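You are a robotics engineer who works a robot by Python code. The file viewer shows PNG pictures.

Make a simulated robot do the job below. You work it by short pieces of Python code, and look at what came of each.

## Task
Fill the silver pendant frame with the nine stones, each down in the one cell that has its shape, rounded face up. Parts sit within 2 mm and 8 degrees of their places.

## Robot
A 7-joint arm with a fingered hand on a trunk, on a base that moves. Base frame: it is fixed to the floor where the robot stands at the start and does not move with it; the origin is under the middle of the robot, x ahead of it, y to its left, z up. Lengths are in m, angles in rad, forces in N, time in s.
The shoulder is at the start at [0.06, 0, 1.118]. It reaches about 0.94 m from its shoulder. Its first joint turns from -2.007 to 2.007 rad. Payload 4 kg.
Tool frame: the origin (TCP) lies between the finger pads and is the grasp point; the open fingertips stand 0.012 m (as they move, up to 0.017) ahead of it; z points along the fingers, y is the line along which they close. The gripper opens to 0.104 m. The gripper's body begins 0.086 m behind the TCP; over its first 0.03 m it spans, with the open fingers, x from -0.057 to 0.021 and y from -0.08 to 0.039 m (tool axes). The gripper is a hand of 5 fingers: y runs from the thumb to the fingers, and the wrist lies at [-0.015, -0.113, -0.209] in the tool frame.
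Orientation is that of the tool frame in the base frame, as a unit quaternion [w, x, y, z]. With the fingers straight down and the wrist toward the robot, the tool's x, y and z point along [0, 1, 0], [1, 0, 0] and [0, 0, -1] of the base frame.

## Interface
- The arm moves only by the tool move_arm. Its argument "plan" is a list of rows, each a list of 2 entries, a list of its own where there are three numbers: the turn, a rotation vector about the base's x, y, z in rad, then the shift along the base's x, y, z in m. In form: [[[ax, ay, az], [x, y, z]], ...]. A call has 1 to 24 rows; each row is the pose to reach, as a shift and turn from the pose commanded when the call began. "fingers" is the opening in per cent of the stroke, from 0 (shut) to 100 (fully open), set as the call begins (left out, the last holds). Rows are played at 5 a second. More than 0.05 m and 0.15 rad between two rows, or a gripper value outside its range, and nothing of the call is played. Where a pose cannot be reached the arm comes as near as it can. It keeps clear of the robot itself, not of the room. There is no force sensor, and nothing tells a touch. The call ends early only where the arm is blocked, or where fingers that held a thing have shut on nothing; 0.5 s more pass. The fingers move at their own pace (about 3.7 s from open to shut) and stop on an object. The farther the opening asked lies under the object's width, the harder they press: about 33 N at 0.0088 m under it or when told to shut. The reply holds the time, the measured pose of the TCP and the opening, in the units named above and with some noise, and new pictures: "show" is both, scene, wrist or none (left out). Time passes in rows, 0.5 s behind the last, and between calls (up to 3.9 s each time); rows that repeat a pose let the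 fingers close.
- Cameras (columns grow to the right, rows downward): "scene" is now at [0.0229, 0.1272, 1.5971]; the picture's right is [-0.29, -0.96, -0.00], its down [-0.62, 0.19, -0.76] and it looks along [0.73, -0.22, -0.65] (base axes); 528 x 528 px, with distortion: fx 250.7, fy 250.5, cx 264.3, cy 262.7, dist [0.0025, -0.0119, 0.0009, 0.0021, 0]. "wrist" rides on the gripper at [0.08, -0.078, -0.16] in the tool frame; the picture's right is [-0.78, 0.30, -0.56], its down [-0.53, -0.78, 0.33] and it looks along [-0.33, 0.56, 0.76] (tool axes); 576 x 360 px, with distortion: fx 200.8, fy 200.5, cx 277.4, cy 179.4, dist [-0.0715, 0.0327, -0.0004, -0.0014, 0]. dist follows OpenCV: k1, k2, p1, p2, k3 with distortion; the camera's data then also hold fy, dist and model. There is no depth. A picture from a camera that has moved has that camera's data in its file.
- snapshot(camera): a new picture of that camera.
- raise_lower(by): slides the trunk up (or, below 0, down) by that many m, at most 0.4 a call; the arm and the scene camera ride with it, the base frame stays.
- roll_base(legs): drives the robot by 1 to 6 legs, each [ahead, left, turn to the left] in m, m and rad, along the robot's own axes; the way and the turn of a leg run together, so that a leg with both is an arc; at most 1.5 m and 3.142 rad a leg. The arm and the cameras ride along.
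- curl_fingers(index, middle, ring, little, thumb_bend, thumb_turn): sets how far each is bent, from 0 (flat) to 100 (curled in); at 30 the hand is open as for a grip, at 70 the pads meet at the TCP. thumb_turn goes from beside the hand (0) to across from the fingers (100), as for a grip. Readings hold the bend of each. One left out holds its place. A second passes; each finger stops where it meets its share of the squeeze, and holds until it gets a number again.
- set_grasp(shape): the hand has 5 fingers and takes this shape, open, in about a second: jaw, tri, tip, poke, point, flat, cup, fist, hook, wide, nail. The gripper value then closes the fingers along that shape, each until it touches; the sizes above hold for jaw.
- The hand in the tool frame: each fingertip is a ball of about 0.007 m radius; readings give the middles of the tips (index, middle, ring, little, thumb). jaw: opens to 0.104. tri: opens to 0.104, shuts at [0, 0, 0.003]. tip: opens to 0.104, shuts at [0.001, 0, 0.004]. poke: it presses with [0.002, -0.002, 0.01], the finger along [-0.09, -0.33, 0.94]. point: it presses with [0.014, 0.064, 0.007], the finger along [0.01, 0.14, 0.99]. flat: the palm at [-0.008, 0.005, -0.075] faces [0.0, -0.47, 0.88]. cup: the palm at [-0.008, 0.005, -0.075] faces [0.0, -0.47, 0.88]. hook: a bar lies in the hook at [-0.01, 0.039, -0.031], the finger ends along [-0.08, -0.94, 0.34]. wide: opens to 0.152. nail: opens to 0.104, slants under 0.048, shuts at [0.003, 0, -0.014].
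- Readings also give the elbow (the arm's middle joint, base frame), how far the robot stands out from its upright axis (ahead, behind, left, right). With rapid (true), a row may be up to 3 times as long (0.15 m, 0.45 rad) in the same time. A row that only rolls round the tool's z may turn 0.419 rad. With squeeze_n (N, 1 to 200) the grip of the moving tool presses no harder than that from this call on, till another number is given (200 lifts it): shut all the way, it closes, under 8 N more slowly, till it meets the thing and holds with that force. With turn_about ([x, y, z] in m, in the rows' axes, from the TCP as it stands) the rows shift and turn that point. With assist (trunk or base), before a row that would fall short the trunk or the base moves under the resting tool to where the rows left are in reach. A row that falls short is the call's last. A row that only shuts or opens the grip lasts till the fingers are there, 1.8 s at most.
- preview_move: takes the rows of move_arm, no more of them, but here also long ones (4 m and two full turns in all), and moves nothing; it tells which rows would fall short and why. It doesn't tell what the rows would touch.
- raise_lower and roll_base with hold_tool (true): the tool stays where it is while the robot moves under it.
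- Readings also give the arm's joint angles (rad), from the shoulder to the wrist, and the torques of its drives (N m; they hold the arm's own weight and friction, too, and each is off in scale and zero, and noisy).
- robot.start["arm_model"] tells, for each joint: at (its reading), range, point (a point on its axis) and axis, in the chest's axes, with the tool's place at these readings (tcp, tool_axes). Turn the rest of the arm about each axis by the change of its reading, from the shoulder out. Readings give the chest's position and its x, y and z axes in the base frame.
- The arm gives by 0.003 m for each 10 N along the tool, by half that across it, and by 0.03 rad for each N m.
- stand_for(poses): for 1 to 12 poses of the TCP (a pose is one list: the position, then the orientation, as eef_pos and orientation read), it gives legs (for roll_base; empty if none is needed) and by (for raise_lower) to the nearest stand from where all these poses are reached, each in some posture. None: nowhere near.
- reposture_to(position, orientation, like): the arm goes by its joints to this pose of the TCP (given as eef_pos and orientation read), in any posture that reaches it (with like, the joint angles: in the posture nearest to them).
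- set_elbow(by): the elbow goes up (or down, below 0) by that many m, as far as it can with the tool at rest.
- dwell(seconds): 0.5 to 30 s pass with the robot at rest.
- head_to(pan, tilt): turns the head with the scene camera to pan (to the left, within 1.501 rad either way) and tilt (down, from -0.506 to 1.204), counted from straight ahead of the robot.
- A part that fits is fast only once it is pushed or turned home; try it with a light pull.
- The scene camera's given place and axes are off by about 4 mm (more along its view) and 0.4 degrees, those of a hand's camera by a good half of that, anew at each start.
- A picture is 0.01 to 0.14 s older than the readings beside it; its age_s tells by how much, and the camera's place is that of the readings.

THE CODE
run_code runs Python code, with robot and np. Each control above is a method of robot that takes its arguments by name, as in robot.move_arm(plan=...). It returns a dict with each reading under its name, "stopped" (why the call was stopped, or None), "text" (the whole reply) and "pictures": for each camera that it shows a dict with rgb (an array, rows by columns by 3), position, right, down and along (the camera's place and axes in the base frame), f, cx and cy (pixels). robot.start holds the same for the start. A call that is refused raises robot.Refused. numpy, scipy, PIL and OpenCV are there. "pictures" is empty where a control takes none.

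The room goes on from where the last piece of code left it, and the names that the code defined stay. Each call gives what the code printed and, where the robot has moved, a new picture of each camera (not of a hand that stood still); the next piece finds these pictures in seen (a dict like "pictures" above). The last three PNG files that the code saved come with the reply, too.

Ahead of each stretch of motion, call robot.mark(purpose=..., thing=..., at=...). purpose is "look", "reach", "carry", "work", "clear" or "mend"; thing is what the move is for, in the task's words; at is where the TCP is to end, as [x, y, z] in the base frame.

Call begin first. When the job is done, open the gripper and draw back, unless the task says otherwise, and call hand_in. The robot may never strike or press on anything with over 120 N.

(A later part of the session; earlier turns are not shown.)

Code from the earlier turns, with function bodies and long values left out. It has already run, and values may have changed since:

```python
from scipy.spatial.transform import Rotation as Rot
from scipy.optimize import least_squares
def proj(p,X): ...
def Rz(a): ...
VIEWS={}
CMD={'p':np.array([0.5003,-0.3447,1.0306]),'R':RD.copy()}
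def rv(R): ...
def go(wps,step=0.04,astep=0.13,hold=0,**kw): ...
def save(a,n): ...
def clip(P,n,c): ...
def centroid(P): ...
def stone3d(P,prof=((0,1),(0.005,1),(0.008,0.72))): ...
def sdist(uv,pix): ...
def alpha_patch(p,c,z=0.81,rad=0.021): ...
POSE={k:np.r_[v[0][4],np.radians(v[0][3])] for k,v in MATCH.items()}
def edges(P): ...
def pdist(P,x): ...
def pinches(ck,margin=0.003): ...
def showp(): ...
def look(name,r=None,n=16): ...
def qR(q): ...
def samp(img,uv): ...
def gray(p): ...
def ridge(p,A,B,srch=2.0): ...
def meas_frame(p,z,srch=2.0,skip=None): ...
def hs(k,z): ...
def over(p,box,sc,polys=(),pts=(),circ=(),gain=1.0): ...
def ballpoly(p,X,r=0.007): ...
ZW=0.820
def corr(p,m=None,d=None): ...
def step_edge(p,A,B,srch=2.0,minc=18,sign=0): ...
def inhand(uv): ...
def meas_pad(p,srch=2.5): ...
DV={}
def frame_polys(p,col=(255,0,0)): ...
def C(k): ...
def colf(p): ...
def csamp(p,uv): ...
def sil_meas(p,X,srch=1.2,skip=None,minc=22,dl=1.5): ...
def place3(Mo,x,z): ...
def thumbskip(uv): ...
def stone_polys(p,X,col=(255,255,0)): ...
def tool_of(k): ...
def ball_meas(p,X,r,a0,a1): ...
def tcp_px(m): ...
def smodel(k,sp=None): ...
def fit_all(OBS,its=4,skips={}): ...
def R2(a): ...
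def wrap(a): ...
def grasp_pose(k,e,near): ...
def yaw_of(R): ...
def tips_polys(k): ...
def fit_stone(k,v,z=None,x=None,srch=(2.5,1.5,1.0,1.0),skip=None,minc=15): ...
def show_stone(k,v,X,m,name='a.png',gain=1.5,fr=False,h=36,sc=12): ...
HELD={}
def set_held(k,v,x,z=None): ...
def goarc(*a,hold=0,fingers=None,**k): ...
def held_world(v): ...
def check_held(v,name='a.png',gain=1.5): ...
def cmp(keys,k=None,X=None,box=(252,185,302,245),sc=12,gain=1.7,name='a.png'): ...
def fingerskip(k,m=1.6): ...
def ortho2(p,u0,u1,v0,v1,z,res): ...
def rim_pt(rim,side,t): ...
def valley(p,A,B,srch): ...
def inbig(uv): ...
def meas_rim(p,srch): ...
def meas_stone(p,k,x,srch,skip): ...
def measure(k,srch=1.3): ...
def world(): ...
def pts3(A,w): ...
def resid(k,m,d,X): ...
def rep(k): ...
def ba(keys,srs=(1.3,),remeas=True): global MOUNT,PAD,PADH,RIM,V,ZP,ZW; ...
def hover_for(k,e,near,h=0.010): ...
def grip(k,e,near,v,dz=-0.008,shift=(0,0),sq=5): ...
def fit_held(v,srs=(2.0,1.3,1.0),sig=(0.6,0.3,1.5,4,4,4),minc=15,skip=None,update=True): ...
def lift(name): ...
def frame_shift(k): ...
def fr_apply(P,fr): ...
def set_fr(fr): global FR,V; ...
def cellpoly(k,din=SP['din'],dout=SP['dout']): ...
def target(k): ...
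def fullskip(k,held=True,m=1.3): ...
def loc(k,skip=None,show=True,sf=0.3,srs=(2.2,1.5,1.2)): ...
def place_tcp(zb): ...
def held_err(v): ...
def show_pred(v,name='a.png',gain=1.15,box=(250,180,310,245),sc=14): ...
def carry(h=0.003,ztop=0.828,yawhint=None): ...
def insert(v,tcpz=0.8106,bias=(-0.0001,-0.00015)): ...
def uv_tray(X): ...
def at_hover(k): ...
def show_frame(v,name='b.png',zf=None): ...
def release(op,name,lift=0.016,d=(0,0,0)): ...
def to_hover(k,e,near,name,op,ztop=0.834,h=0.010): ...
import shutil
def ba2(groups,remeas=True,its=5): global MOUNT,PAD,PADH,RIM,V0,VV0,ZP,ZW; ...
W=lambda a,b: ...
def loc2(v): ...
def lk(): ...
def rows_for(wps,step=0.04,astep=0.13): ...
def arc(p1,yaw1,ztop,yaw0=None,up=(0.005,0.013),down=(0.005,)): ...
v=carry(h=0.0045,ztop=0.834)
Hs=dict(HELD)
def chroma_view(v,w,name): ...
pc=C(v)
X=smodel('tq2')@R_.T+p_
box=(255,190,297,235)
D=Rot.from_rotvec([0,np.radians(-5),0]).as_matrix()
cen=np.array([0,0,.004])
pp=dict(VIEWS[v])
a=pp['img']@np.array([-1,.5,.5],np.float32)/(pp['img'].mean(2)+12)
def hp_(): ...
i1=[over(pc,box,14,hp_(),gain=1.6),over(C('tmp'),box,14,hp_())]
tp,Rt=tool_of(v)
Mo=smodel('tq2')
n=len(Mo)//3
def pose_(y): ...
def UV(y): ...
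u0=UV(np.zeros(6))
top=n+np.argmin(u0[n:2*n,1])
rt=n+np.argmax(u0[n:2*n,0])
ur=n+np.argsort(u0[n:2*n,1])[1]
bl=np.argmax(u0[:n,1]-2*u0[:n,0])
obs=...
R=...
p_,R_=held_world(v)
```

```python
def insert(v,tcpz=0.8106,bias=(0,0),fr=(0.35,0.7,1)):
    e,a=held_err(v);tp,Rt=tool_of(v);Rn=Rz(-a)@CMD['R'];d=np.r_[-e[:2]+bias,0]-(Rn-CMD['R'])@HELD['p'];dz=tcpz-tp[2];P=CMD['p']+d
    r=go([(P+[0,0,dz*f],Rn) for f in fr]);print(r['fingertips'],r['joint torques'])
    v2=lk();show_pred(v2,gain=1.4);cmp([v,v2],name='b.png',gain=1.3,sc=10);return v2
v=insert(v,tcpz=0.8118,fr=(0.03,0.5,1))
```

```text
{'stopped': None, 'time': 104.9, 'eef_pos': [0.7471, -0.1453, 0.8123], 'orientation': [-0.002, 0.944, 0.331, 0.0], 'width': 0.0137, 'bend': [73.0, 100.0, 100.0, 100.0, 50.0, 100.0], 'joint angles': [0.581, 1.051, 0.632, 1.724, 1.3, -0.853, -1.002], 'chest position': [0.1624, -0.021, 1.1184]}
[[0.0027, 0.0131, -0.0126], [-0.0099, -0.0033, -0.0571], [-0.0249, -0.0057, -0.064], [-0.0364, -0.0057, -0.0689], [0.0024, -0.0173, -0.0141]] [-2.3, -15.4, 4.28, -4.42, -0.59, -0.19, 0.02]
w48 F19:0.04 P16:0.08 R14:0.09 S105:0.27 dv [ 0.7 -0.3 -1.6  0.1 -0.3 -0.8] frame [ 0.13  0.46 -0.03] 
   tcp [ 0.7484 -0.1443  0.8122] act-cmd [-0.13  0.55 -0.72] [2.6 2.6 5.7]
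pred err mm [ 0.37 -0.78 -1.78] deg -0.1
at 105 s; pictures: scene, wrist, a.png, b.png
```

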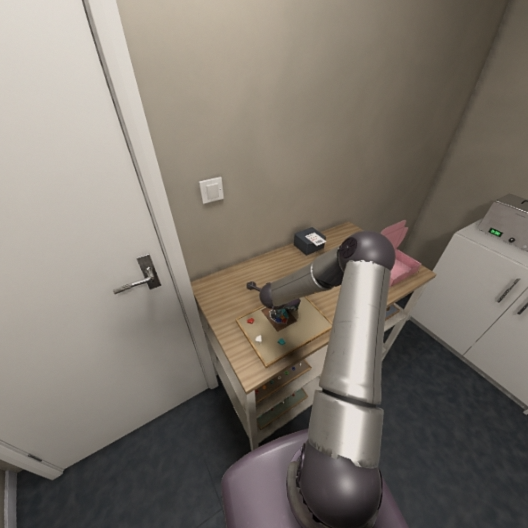

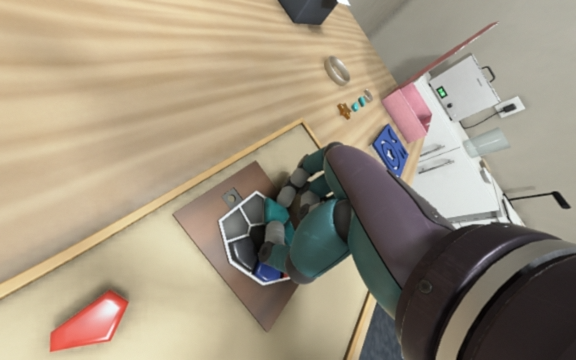

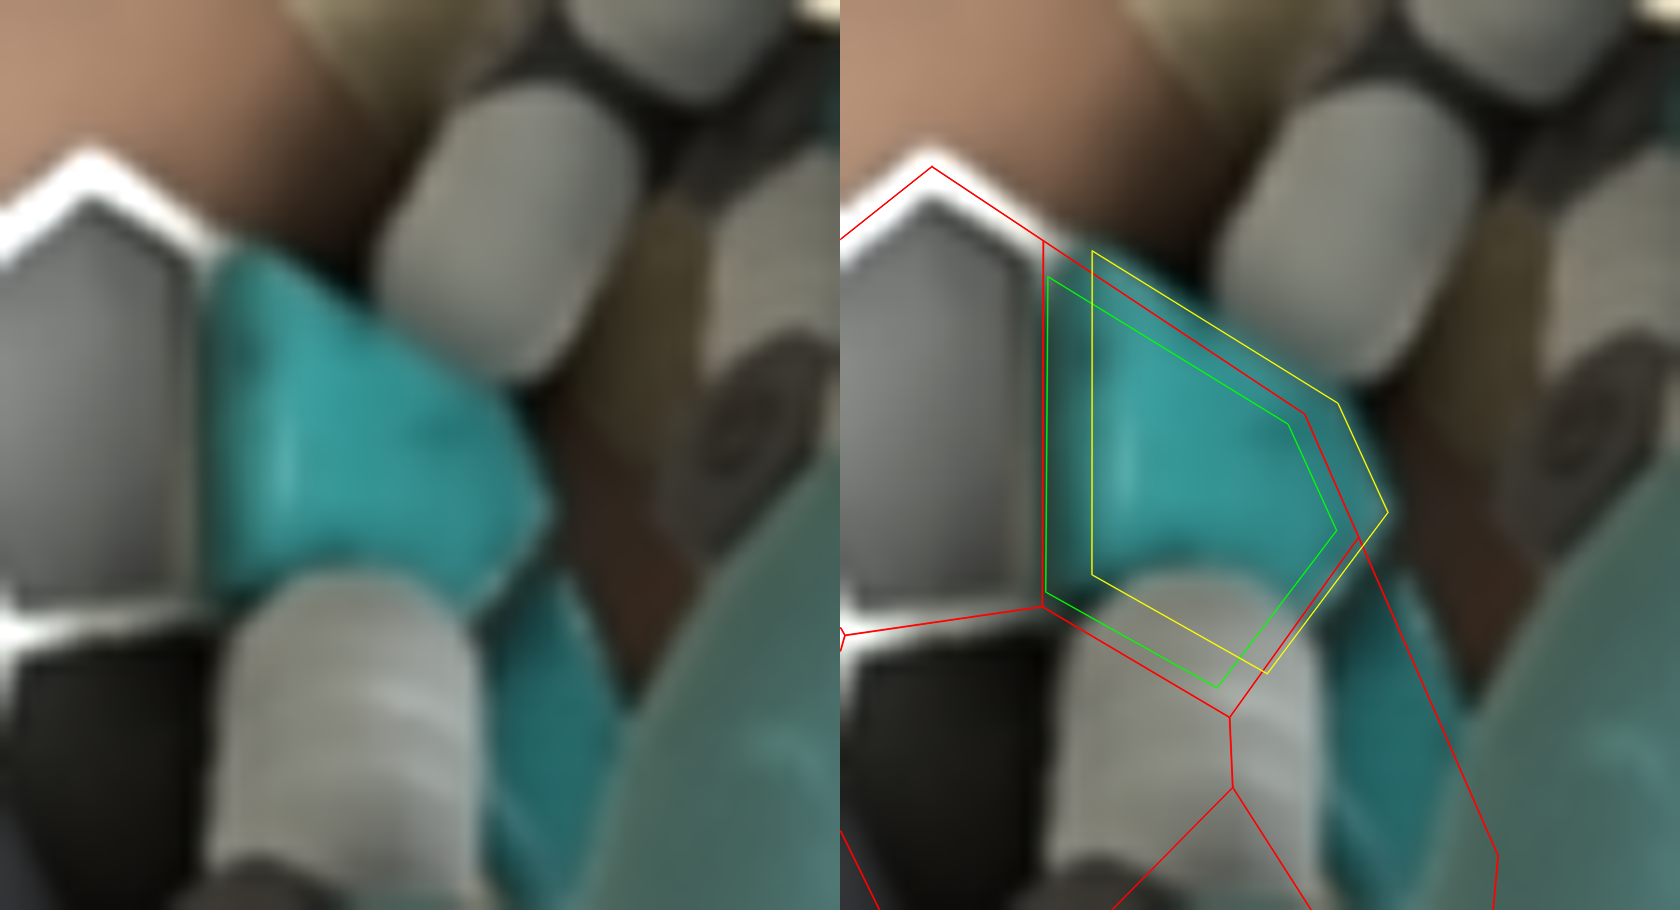

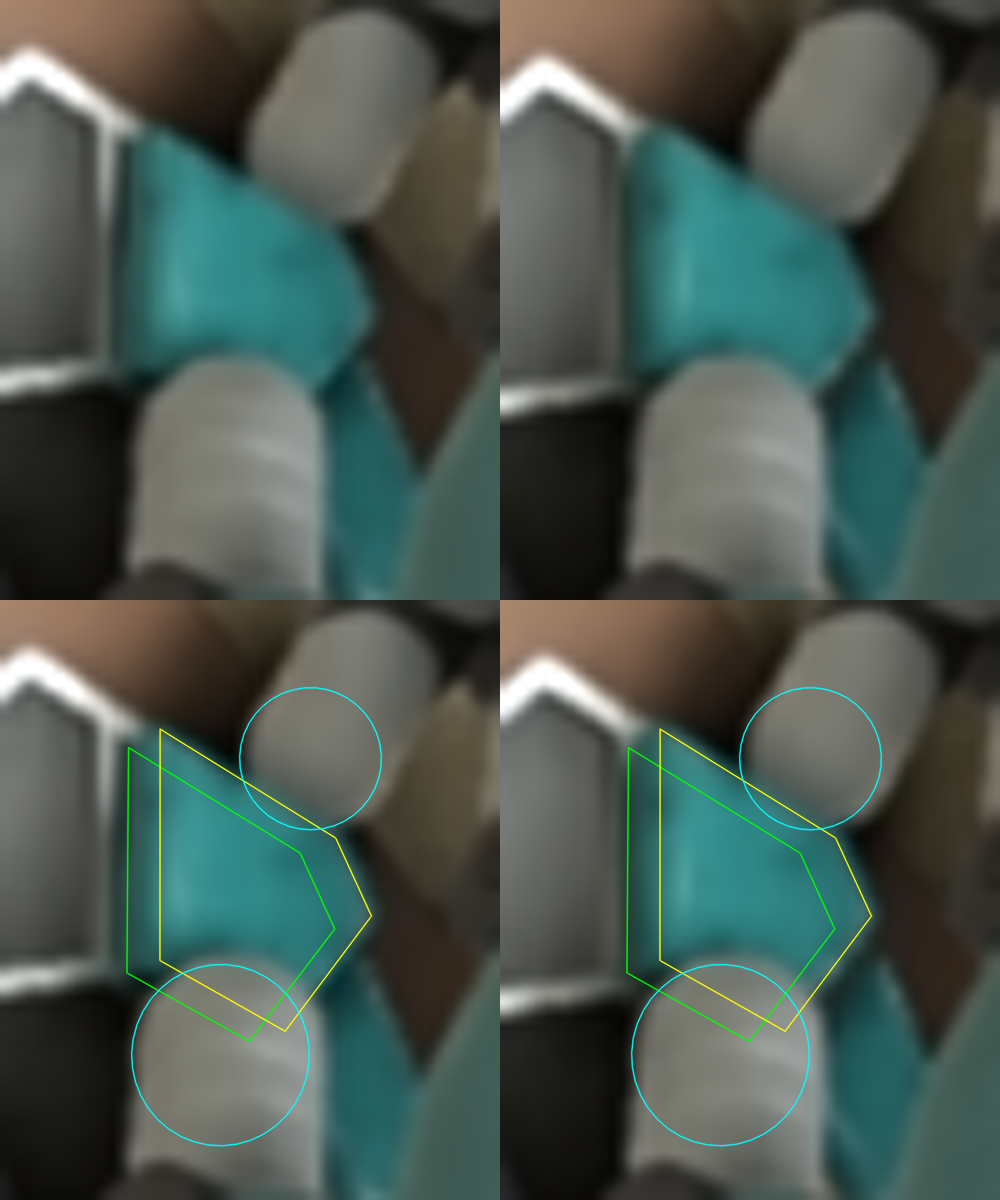

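```python
r=go([(CMD['p']+[-0.00035,0.0006,-0.0003],CMD['R'])]);print(r['joint torques'])
r=release(24,'far turquoise stone',lift=0.018);print(r['fingertips'])
v=lk();show_frame(v,'c.png')
v,x=to_hover('tq1',(1,4),20,'near turquoise stone',28)
```

```text
{'stopped': None, 'time': 105.2, 'eef_pos': [0.7472, -0.1453, 0.8122], 'orientation': [-0.002, 0.944, 0.331, 0.0], 'width': 0.0137, 'bend': [73.0, 100.0, 100.0, 100.0, 50.0, 100.0], 'joint angles': [0.581, 1.051, 0.632, 1.724, 1.299, -0.852, -1.002], 'chest position': [0.1623, -0.021, 1.1184]}
[-1.88, -15.4, 4.42, -4.28, -0.53, -0.24, 0.02]
{'stopped': None, 'time': 107.2, 'eef_pos': [0.7475, -0.1441, 0.8298], 'orientation': [-0.002, 0.943, 0.332, 0.0], 'width': 0.0247, 'bend': [71.0, 94.0, 97.0, 98.0, 50.0, 100.0], 'joint angles': [0.59, 1.011, 0.648, 1.737, 1.342, -0.855, -1.035], 'chest position': [0.1625, -0.0209, 1.1184]}
[[0.0018, 0.0204, -0.0124], [-0.0087, -0.0036, -0.049], [-0.0241, -0.007, -0.0579], [-0.036, -0.0083, -0.0639], [0.0025, -0.0211, -0.0157]]
w49 F22:0.06 P16:0.09 R14:0.11 S87:0.20 dv [ 0.8  0.   0.   0.1 -0.4  0.9] frame [-0.22  0.33 -0.09] 
   tcp [ 0.7483 -0.1429  0.829 ] act-cmd [ 0.19  1.32 -1.66] [1.8 2.3 5.8]
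[ 0.6281 -0.0935  0.8228] 19.857243952049956 0.019091680647450246
{'stopped': None, 'time': 109.8, 'eef_pos': [0.6289, -0.0958, 0.8236], 'orientation': [0.002, 0.573, 0.819, 0.003], 'width': 0.0296, 'bend': [71.0, 93.0, 95.0, 96.0, 50.0, 100.0], 'joint angles': [1.07, 0.979, 0.761, 2.122, 0.304, -0.185, -1.356], 'chest position': [0.1611, -0.0208, 1.1191]}
[[0.0022, 0.022, -0.0136], [-0.0097, -0.0038, -0.0468], [-0.0252, -0.0064, -0.0552], [-0.0366, -0.0078, -0.0626], [0.0024, -0.0217, -0.0149]] [-1.3, -12.0, 4.5, -2.54, -0.12, -0.14, 0.01]
w50 F0:0.00 P1:0.02 R14:0.14 S24:0.10 dv [-0.5 -1.2  1.6 -0.  -0.3  0.2] frame [-0.22  0.33 -0.09] 
   tcp [ 0.6283 -0.0943  0.8232] act-cmd [-0.25  0.06 -0.23] [ 2.1 -5.3  0.5]
tq1 w50 n 34 mean 0.01 sd 0.17 [ 0.6273 -0.0934] rot 111.1
was [ 0.6275 -0.0928] 111.17987118069645
at 110 s; pictures: scene, wrist, c.png, a.png, b.png
```

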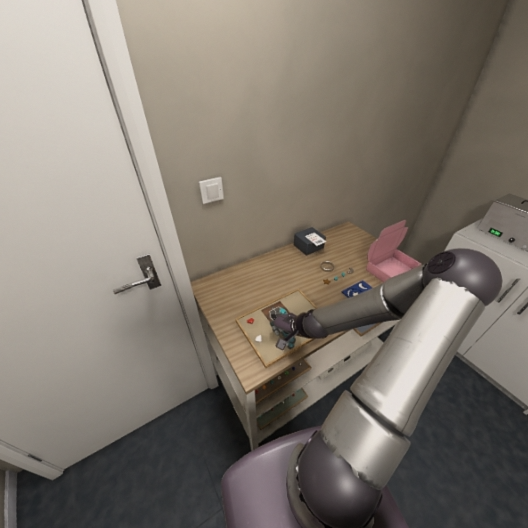

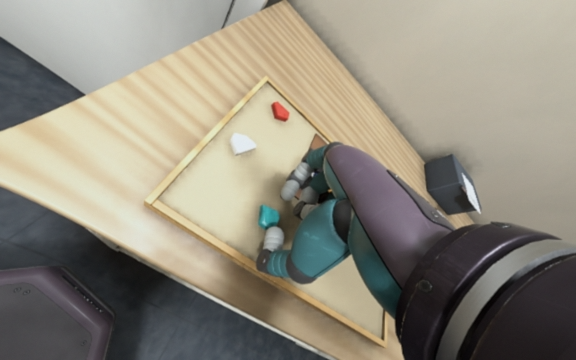

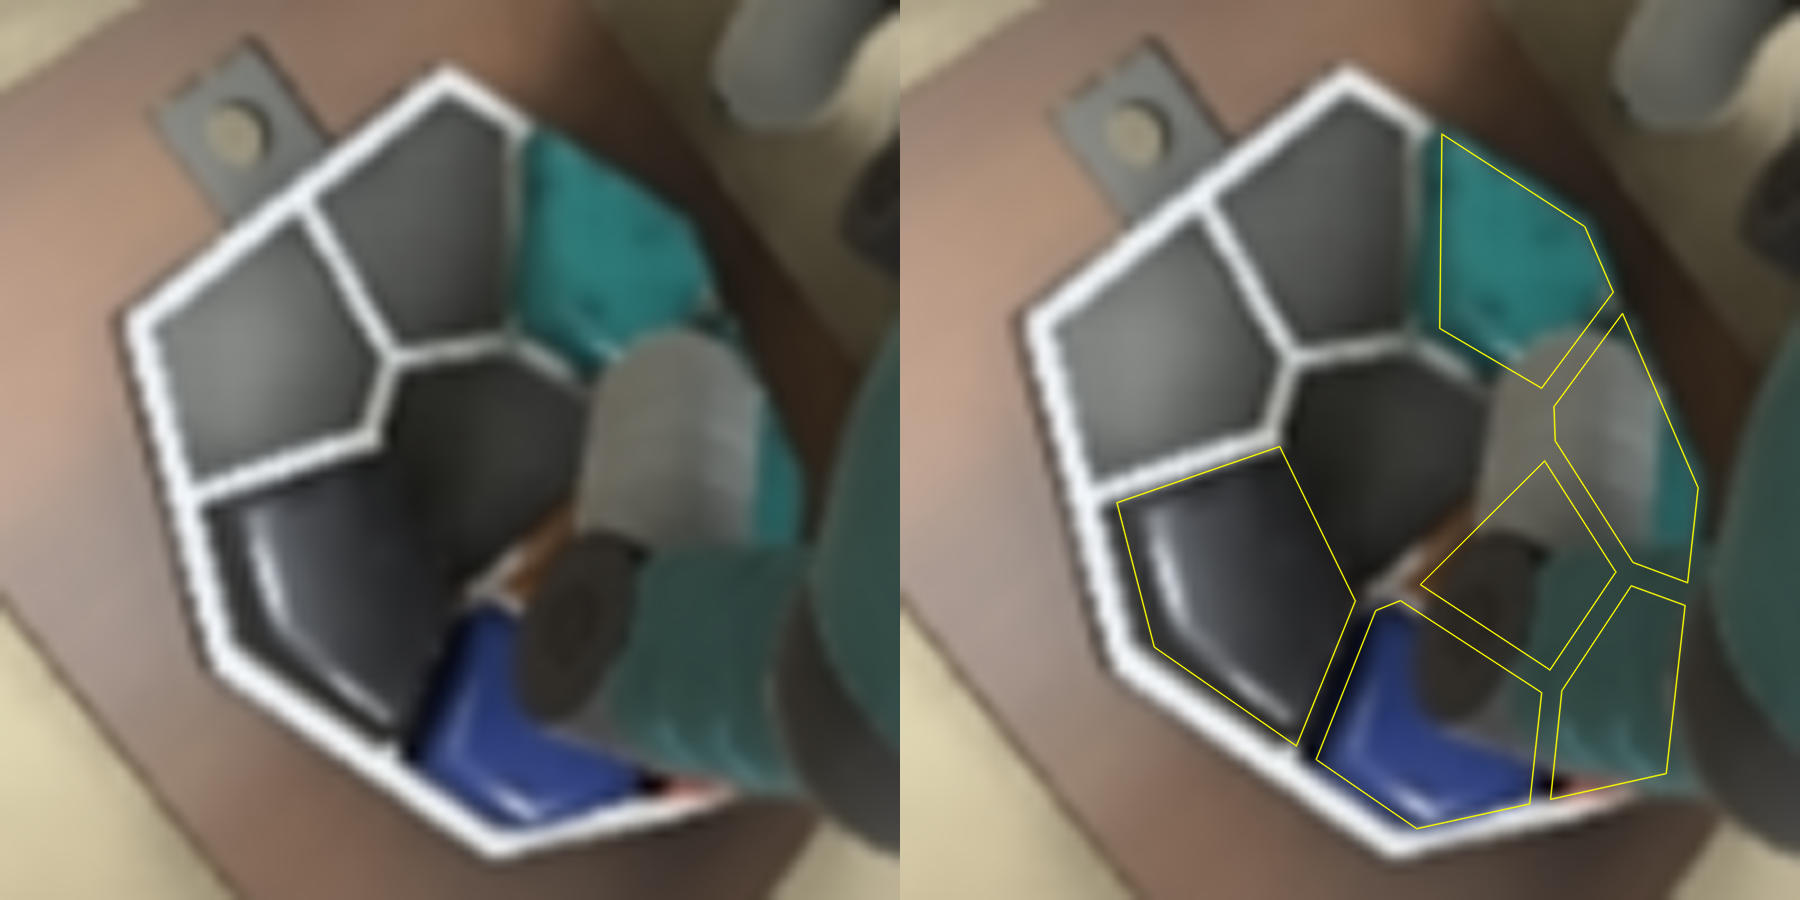

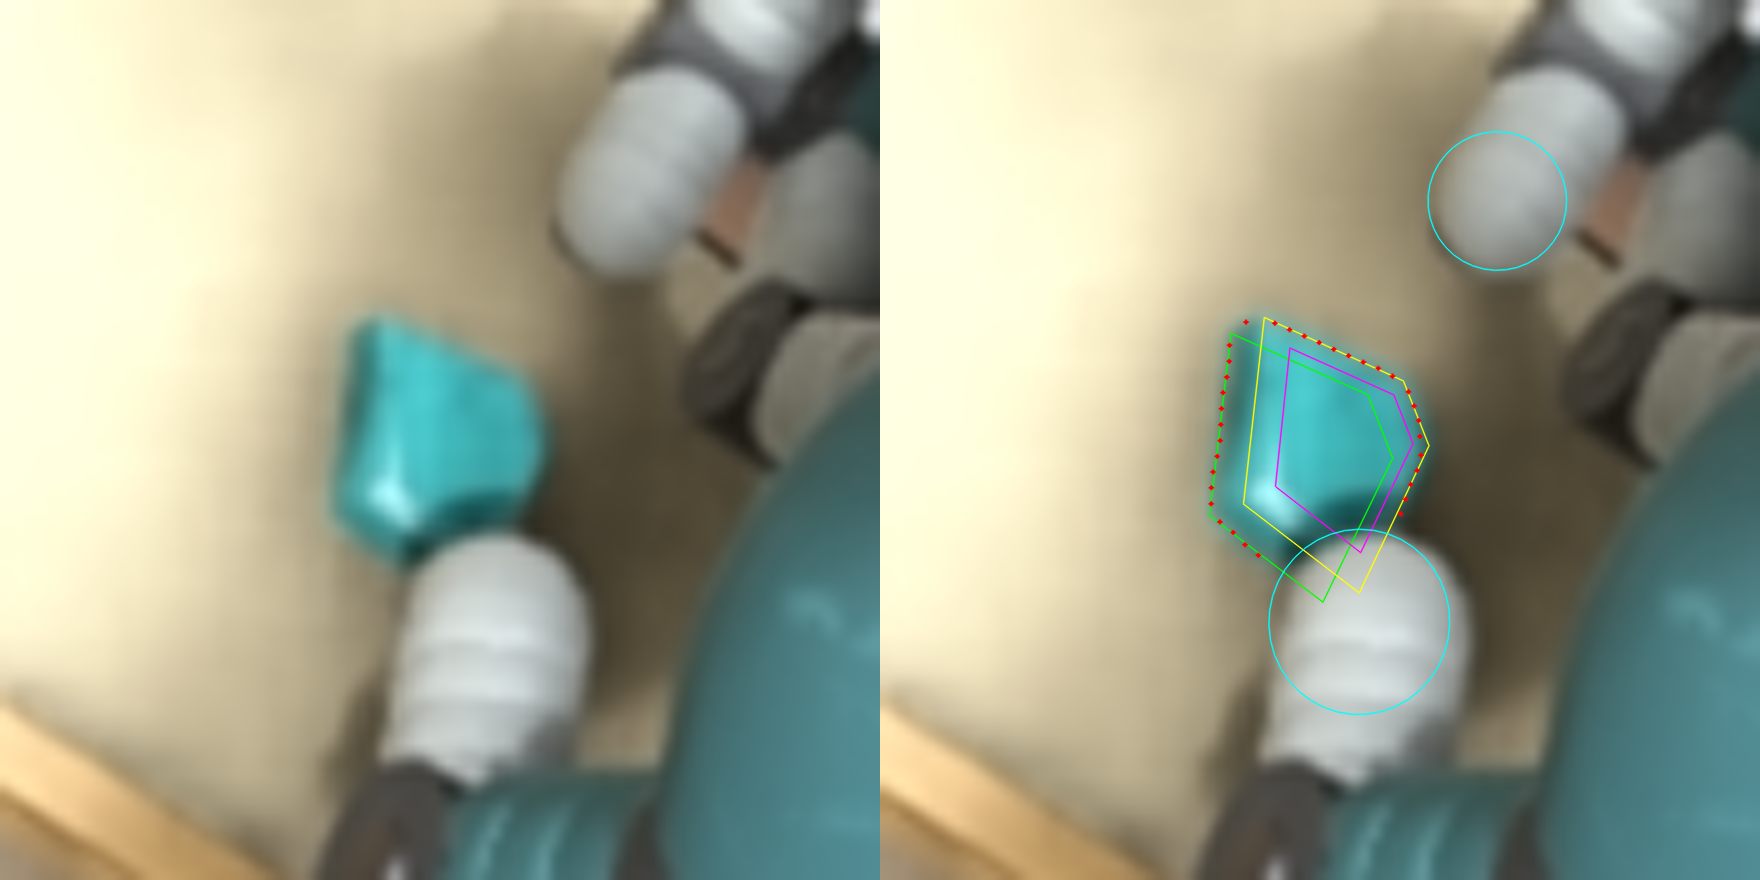

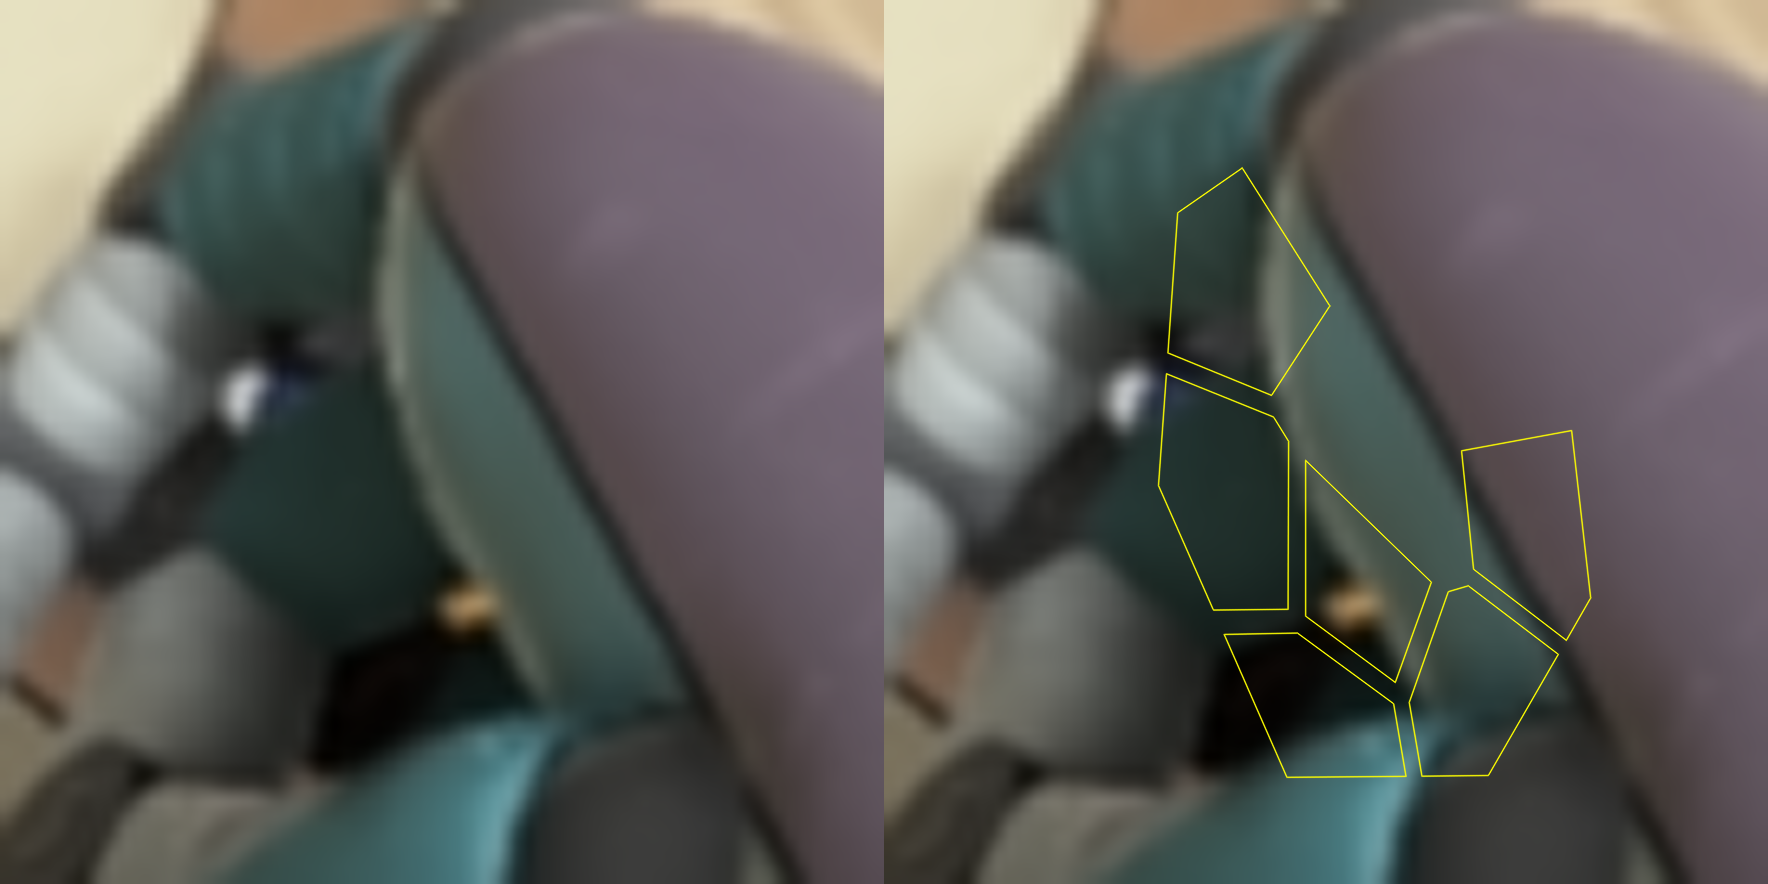

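```python
POSE['tq1']=x
v=grip('tq1',(1,4),20,v,dz=-0.0073,shift=(-0.0003,0))
shutil.copy('a.png','c.png')
if VIEWS[v]['r']['width']>0.012: v=lift('near turquoise stone')
```

```text
{'stopped': None, 'time': 110.9, 'eef_pos': [0.6273, -0.0945, 0.8067], 'orientation': [0.0, 0.575, 0.818, 0.003], 'width': 0.0296, 'bend': [71.0, 93.0, 95.0, 96.0, 50.0, 100.0], 'joint angles': [1.07, 1.04, 0.749, 2.11, 0.272, -0.218, -1.365], 'chest position': [0.161, -0.0208, 1.1191]}
[[0.0022, 0.022, -0.0136], [-0.0097, -0.0038, -0.0468], [-0.0252, -0.0064, -0.0552], [-0.0366, -0.0078, -0.0626], [0.0024, -0.0217, -0.0149]] [-1.63, -11.96, 4.73, -2.26, -0.23, -0.3, -0.01]
{'stopped': None, 'time': 112.3, 'eef_pos': [0.6273, -0.0945, 0.807], 'orientation': [0.001, 0.575, 0.818, 0.003], 'width': 0.0168, 'bend': [73.0, 97.0, 99.0, 99.0, 50.0, 100.0], 'joint angles': [1.07, 1.04, 0.75, 2.11, 0.272, -0.218, -1.363], 'chest position': [0.161, -0.0208, 1.1191]}
[[0.0038, 0.0149, -0.014], [-0.008, -0.0026, -0.0533], [-0.0251, -0.0067, -0.0606], [-0.0359, -0.0082, -0.0658], [0.0024, -0.017, -0.015]] [-1.3, -12.39, 4.8, -1.44, -0.19, -0.1, -0.03]
w51 F0:0.00 P2:0.07 R14:0.14 S25:0.13 dv [-0.3  0.3  0.1  0.  -0.1  0.4] frame [-0.22  0.33 -0.09] 
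   tcp [ 0.6274 -0.0945  0.806 ] act-cmd [-0.95  0.35  0.08] [ 2.8 -6.4  0.1]
tq1 w51 n 28 mean 0.14 sd 0.15 [ 0.6273 -0.0934] rot 112.6
held at [ 1.0637  0.3212 -6.8007]
{'stopped': None, 'time': 113.4, 'eef_pos': [0.6275, -0.0966, 0.8256], 'orientation': [0.0, 0.575, 0.818, 0.003], 'width': 0.0162, 'bend': [73.0, 100.0, 100.0, 100.0, 50.0, 100.0], 'joint angles': [1.073, 0.969, 0.763, 2.128, 0.297, -0.18, -1.34], 'chest position': [0.161, -0.0207, 1.1191]}
[[0.0035, 0.0148, -0.0124], [-0.0076, -0.0014, -0.0569], [-0.0249, -0.0047, -0.0633], [-0.0374, -0.0056, -0.0688], [0.0024, -0.017, -0.015]] [-1.7, -12.38, 5.0, -2.36, -0.07, -0.15, 0.03]
w52 F0:0.00 P1:0.04 R13:0.11 S24:0.11 dv [-0.6  0.8 -0.2  0.1  0.   0.7] frame [-0.22  0.33 -0.09] 
   tcp [ 0.6267 -0.0944  0.8254] act-cmd [-1.6   0.42 -0.54] [ 5.2 -5.1 -0.7]
in-grip change [ 0.16  0.13 -0.7   0.    5.12 -0.21] n 27 mean -0.02 sd 0.15
at 113 s; pictures: scene, wrist, c.png, a.png, b.png
```

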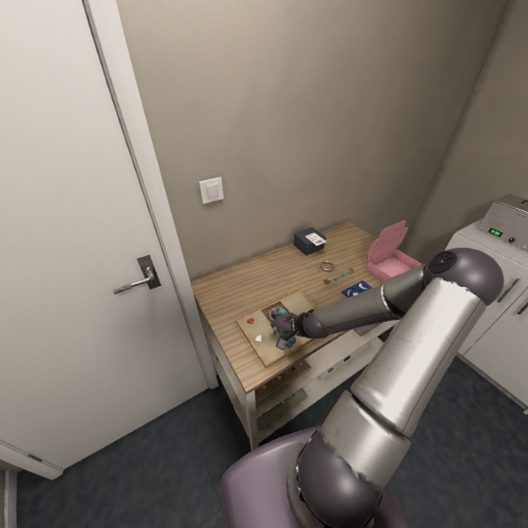

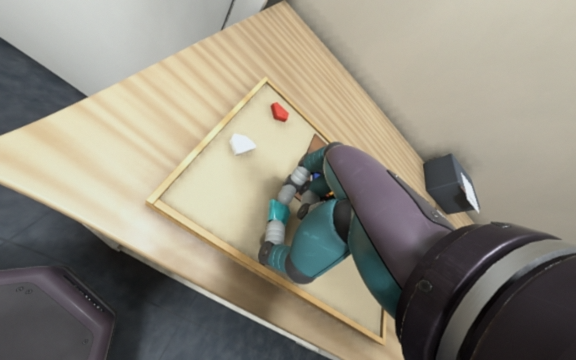

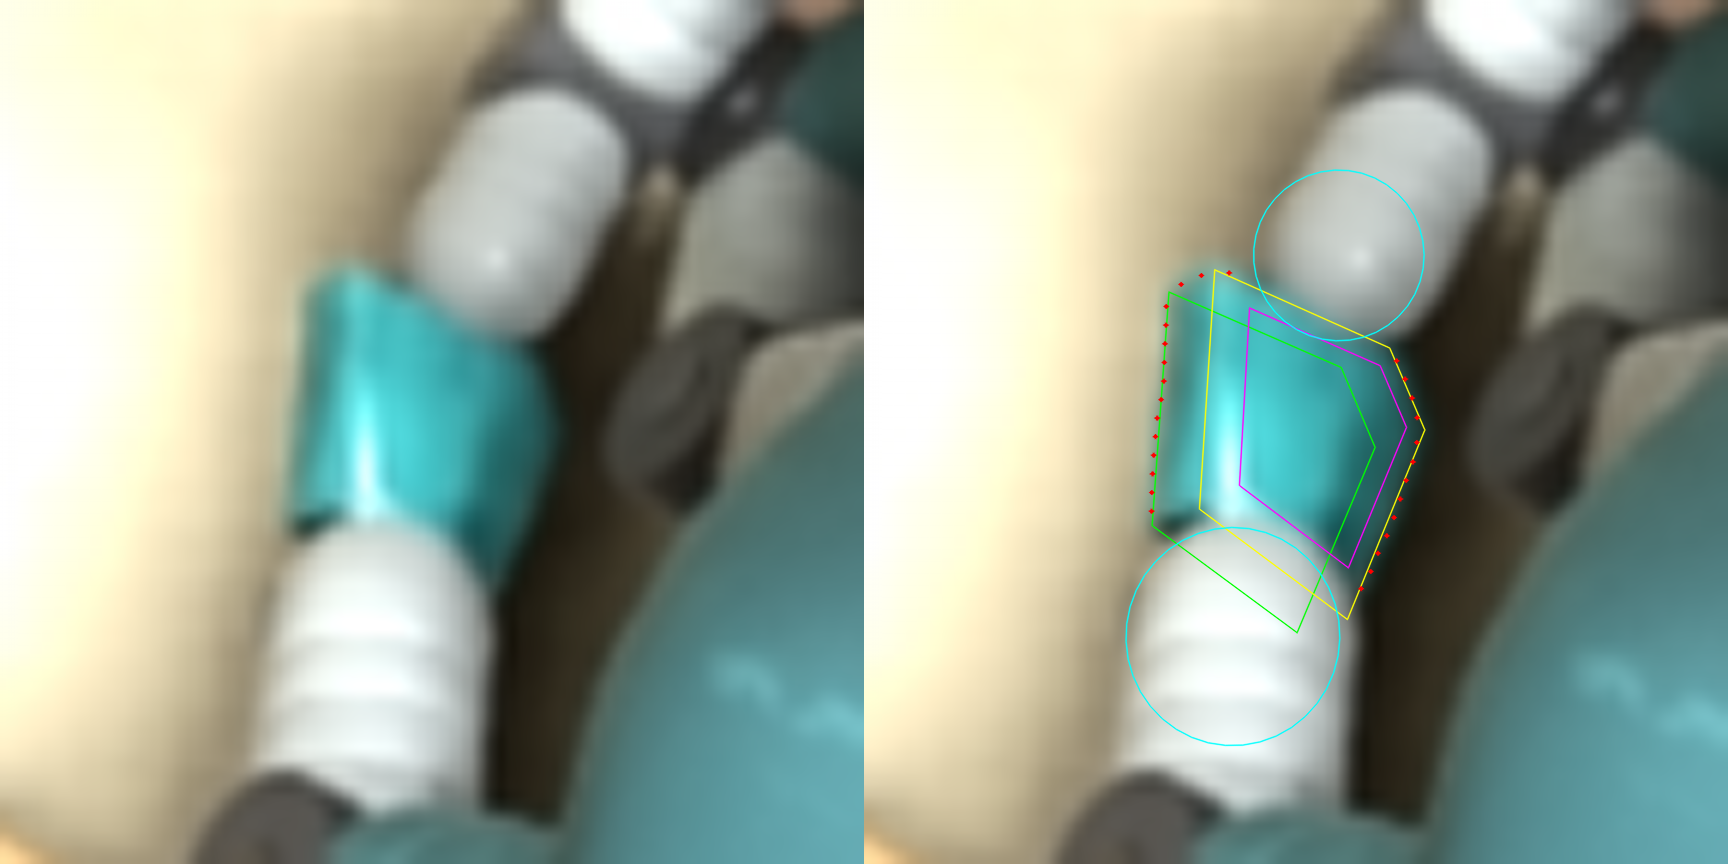

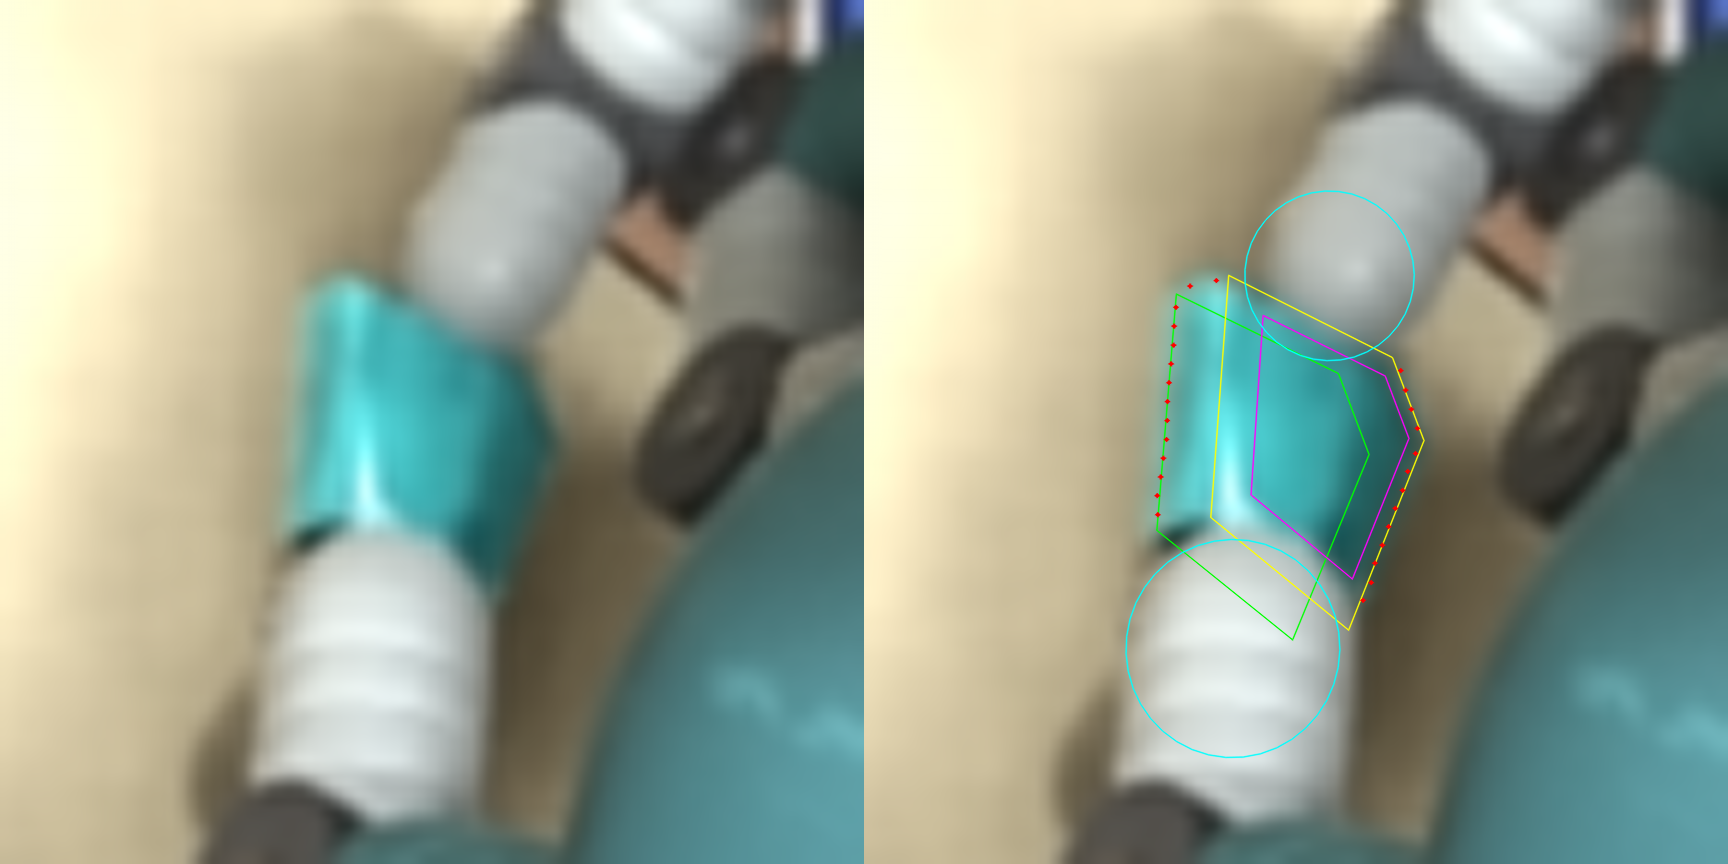

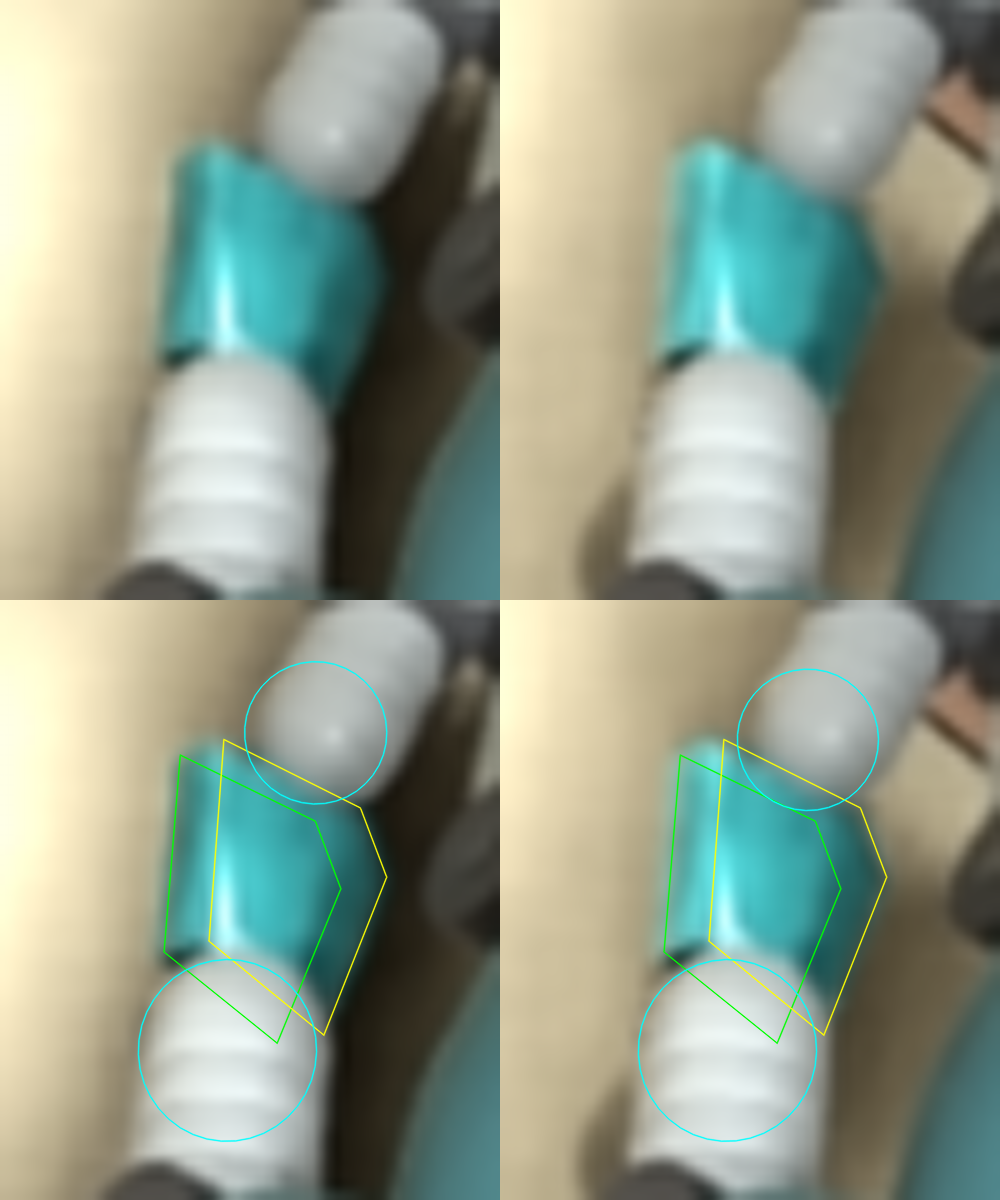

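```python
HELD['p']=HELD['p0']+[0,0,0.0002];HELD['R']=HELD['R0'];OFF=np.array([0.0003,0.0007,-0.0007])
v=carry(h=0.004,ztop=0.834)
```

```text
{'stopped': None, 'time': 117.3, 'eef_pos': [0.7556, -0.1042, 0.8157], 'orientation': [0.0, 1.0, -0.023, -0.001], 'width': 0.017, 'bend': [73.0, 100.0, 100.0, 100.0, 50.0, 100.0], 'joint angles': [0.394, 1.194, 0.723, 1.414, 1.714, -1.347, -0.686], 'chest position': [0.1618, -0.0191, 1.1177]}
[[0.0037, 0.0154, -0.0146], [-0.0076, -0.0014, -0.0569], [-0.0249, -0.0047, -0.0633], [-0.0374, -0.0056, -0.0688], [0.0024, -0.017, -0.015]] [-1.08, -17.94, 4.14, -3.99, -0.58, -0.64, -0.02]
w53 F4:0.07 P8:0.07 R7:0.03 S0:0.00 dv [ 0.5  1.  -1.   0.2 -0.1  0. ] frame [-0.13  0.35 -0.27] 
   tcp [ 0.7562 -0.1032  0.8155] act-cmd [ 0.72  0.88 -0.97] [0.1 2.9 4.8]
pred err mm [0.29 0.24 3.73] deg 0.5
at 117 s; pictures: scene, wrist, a.png, b.png
```

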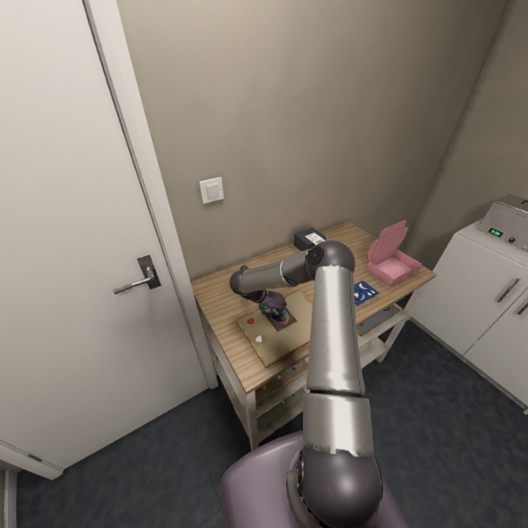

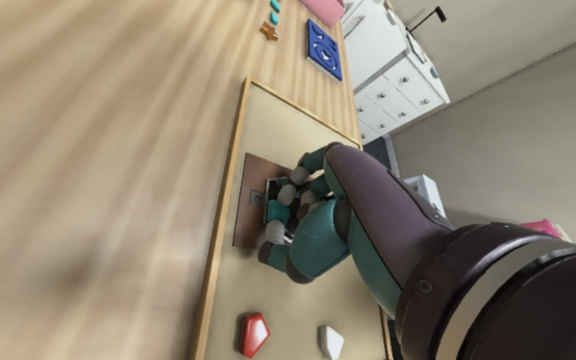

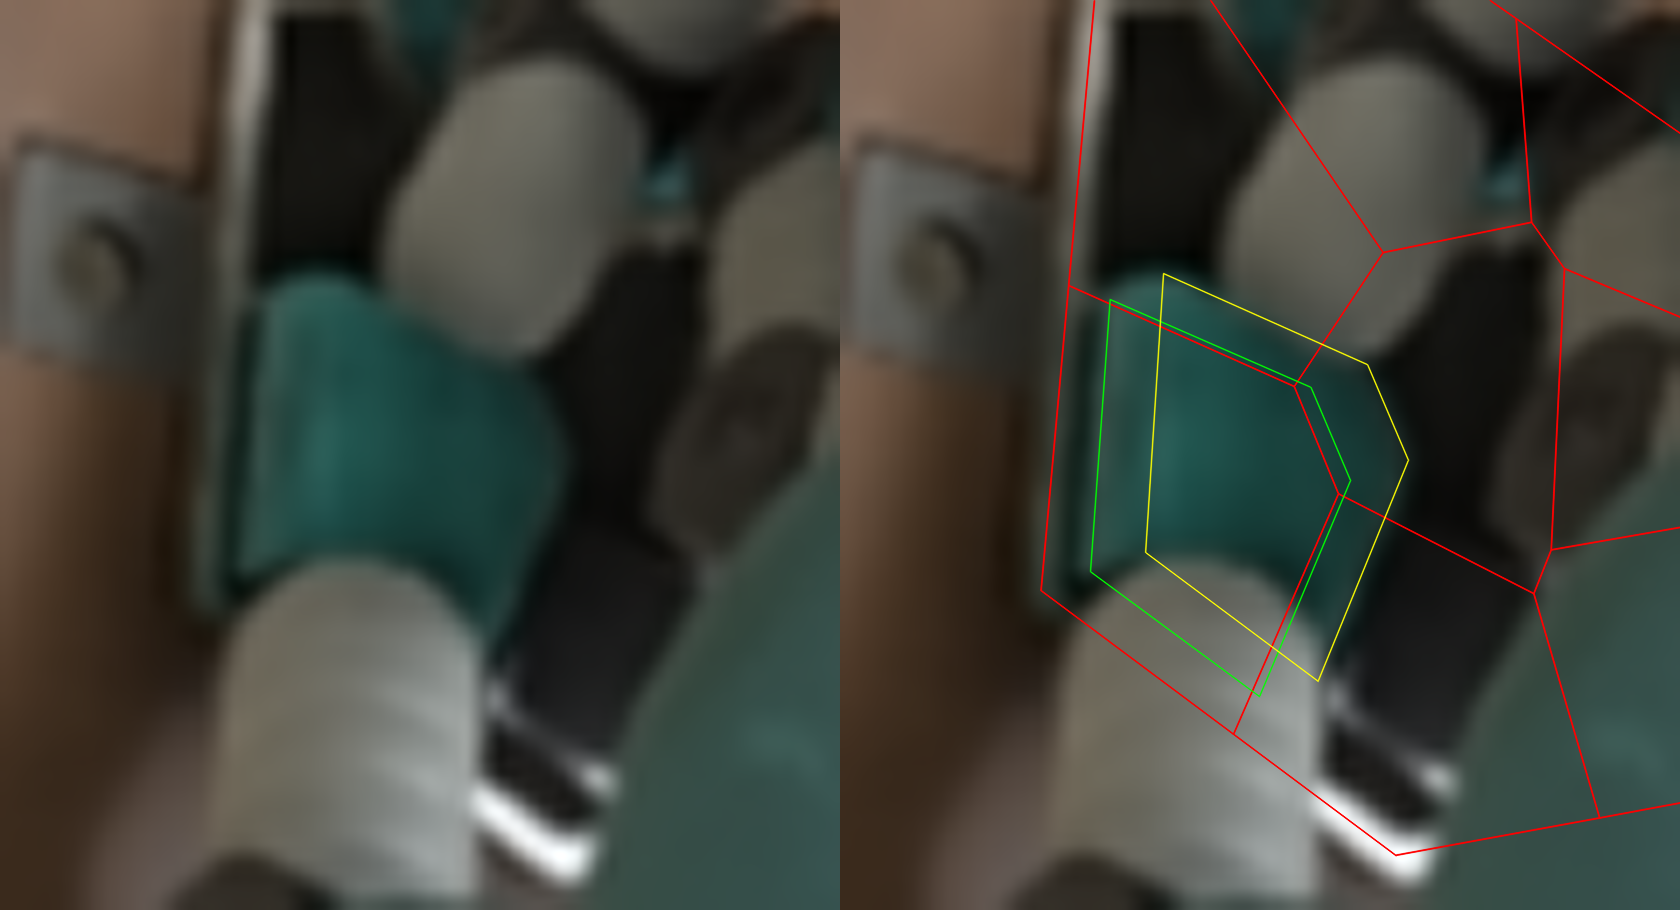

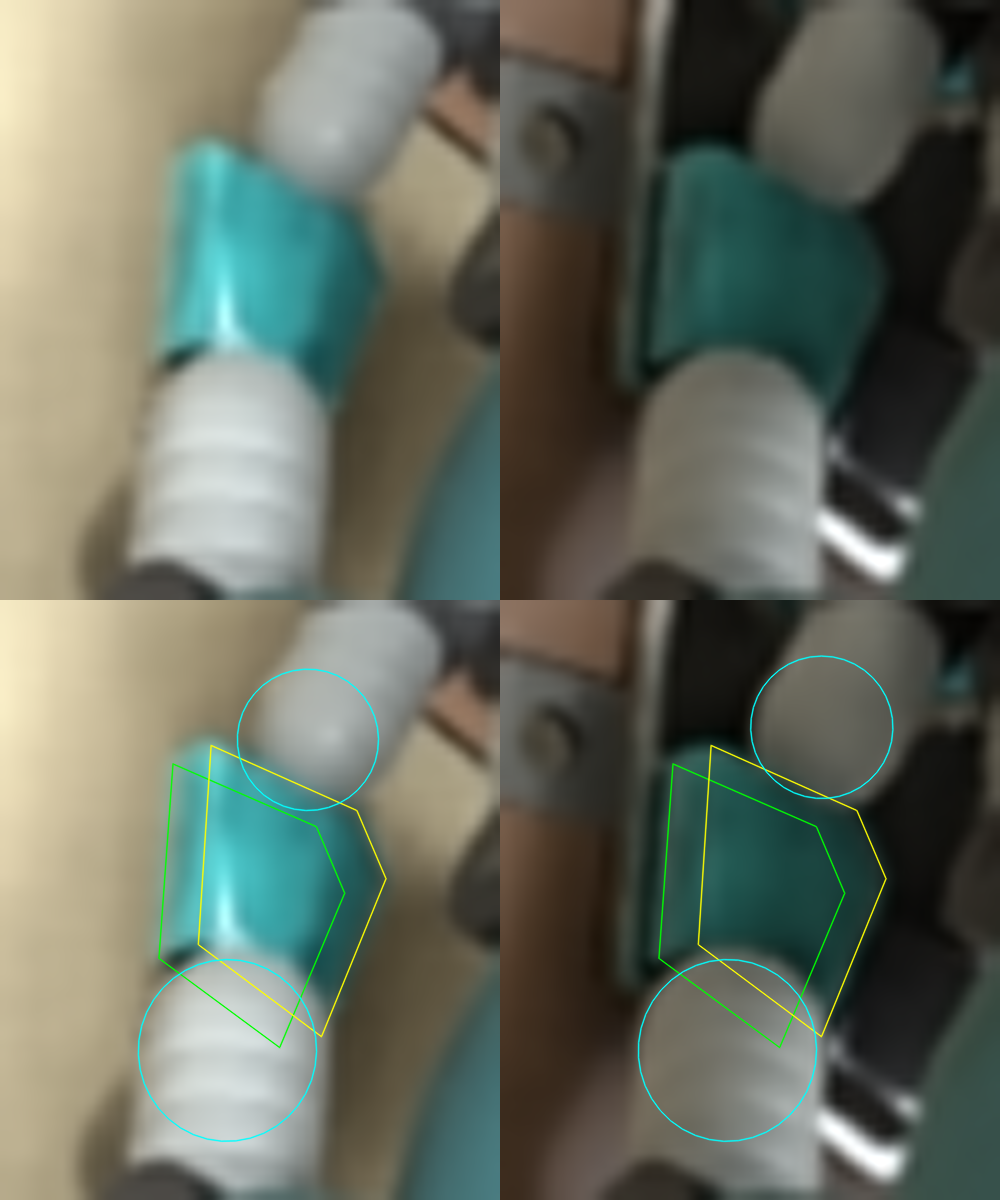

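```python
HELD['p']=HELD['p']+[0,0,0.0005]
v=insert(v,tcpz=0.8106)
```

```text
{'stopped': None, 'time': 118.1, 'eef_pos': [0.7552, -0.1059, 0.8137], 'orientation': [0.002, 1.0, -0.027, -0.001], 'width': 0.0168, 'bend': [73.0, 100.0, 100.0, 100.0, 50.0, 100.0], 'joint angles': [0.393, 1.201, 0.719, 1.408, 1.714, -1.351, -0.677], 'chest position': [0.1615, -0.0191, 1.1178]}
[[0.0037, 0.0154, -0.0146], [-0.0076, -0.0014, -0.0569], [-0.0249, -0.0047, -0.0633], [-0.0374, -0.0056, -0.0688], [0.0024, -0.017, -0.015]] [-2.36, -15.25, 3.69, -3.8, -0.19, -0.29, -0.03]
w54 F3:0.07 P8:0.10 R7:0.04 S0:0.00 dv [-0.6  0.6 -0.   0.   0.2 -0.1] frame [-0.05  0.37 -0.28] 
   tcp [ 0.7554 -0.1042  0.8127] act-cmd [0.21 0.15 1.16] [-2.4  0.9  6. ]
pred err mm [-0.6  -0.73  0.43] deg 0.1
at 118 s; pictures: scene, wrist, a.png, b.png
```

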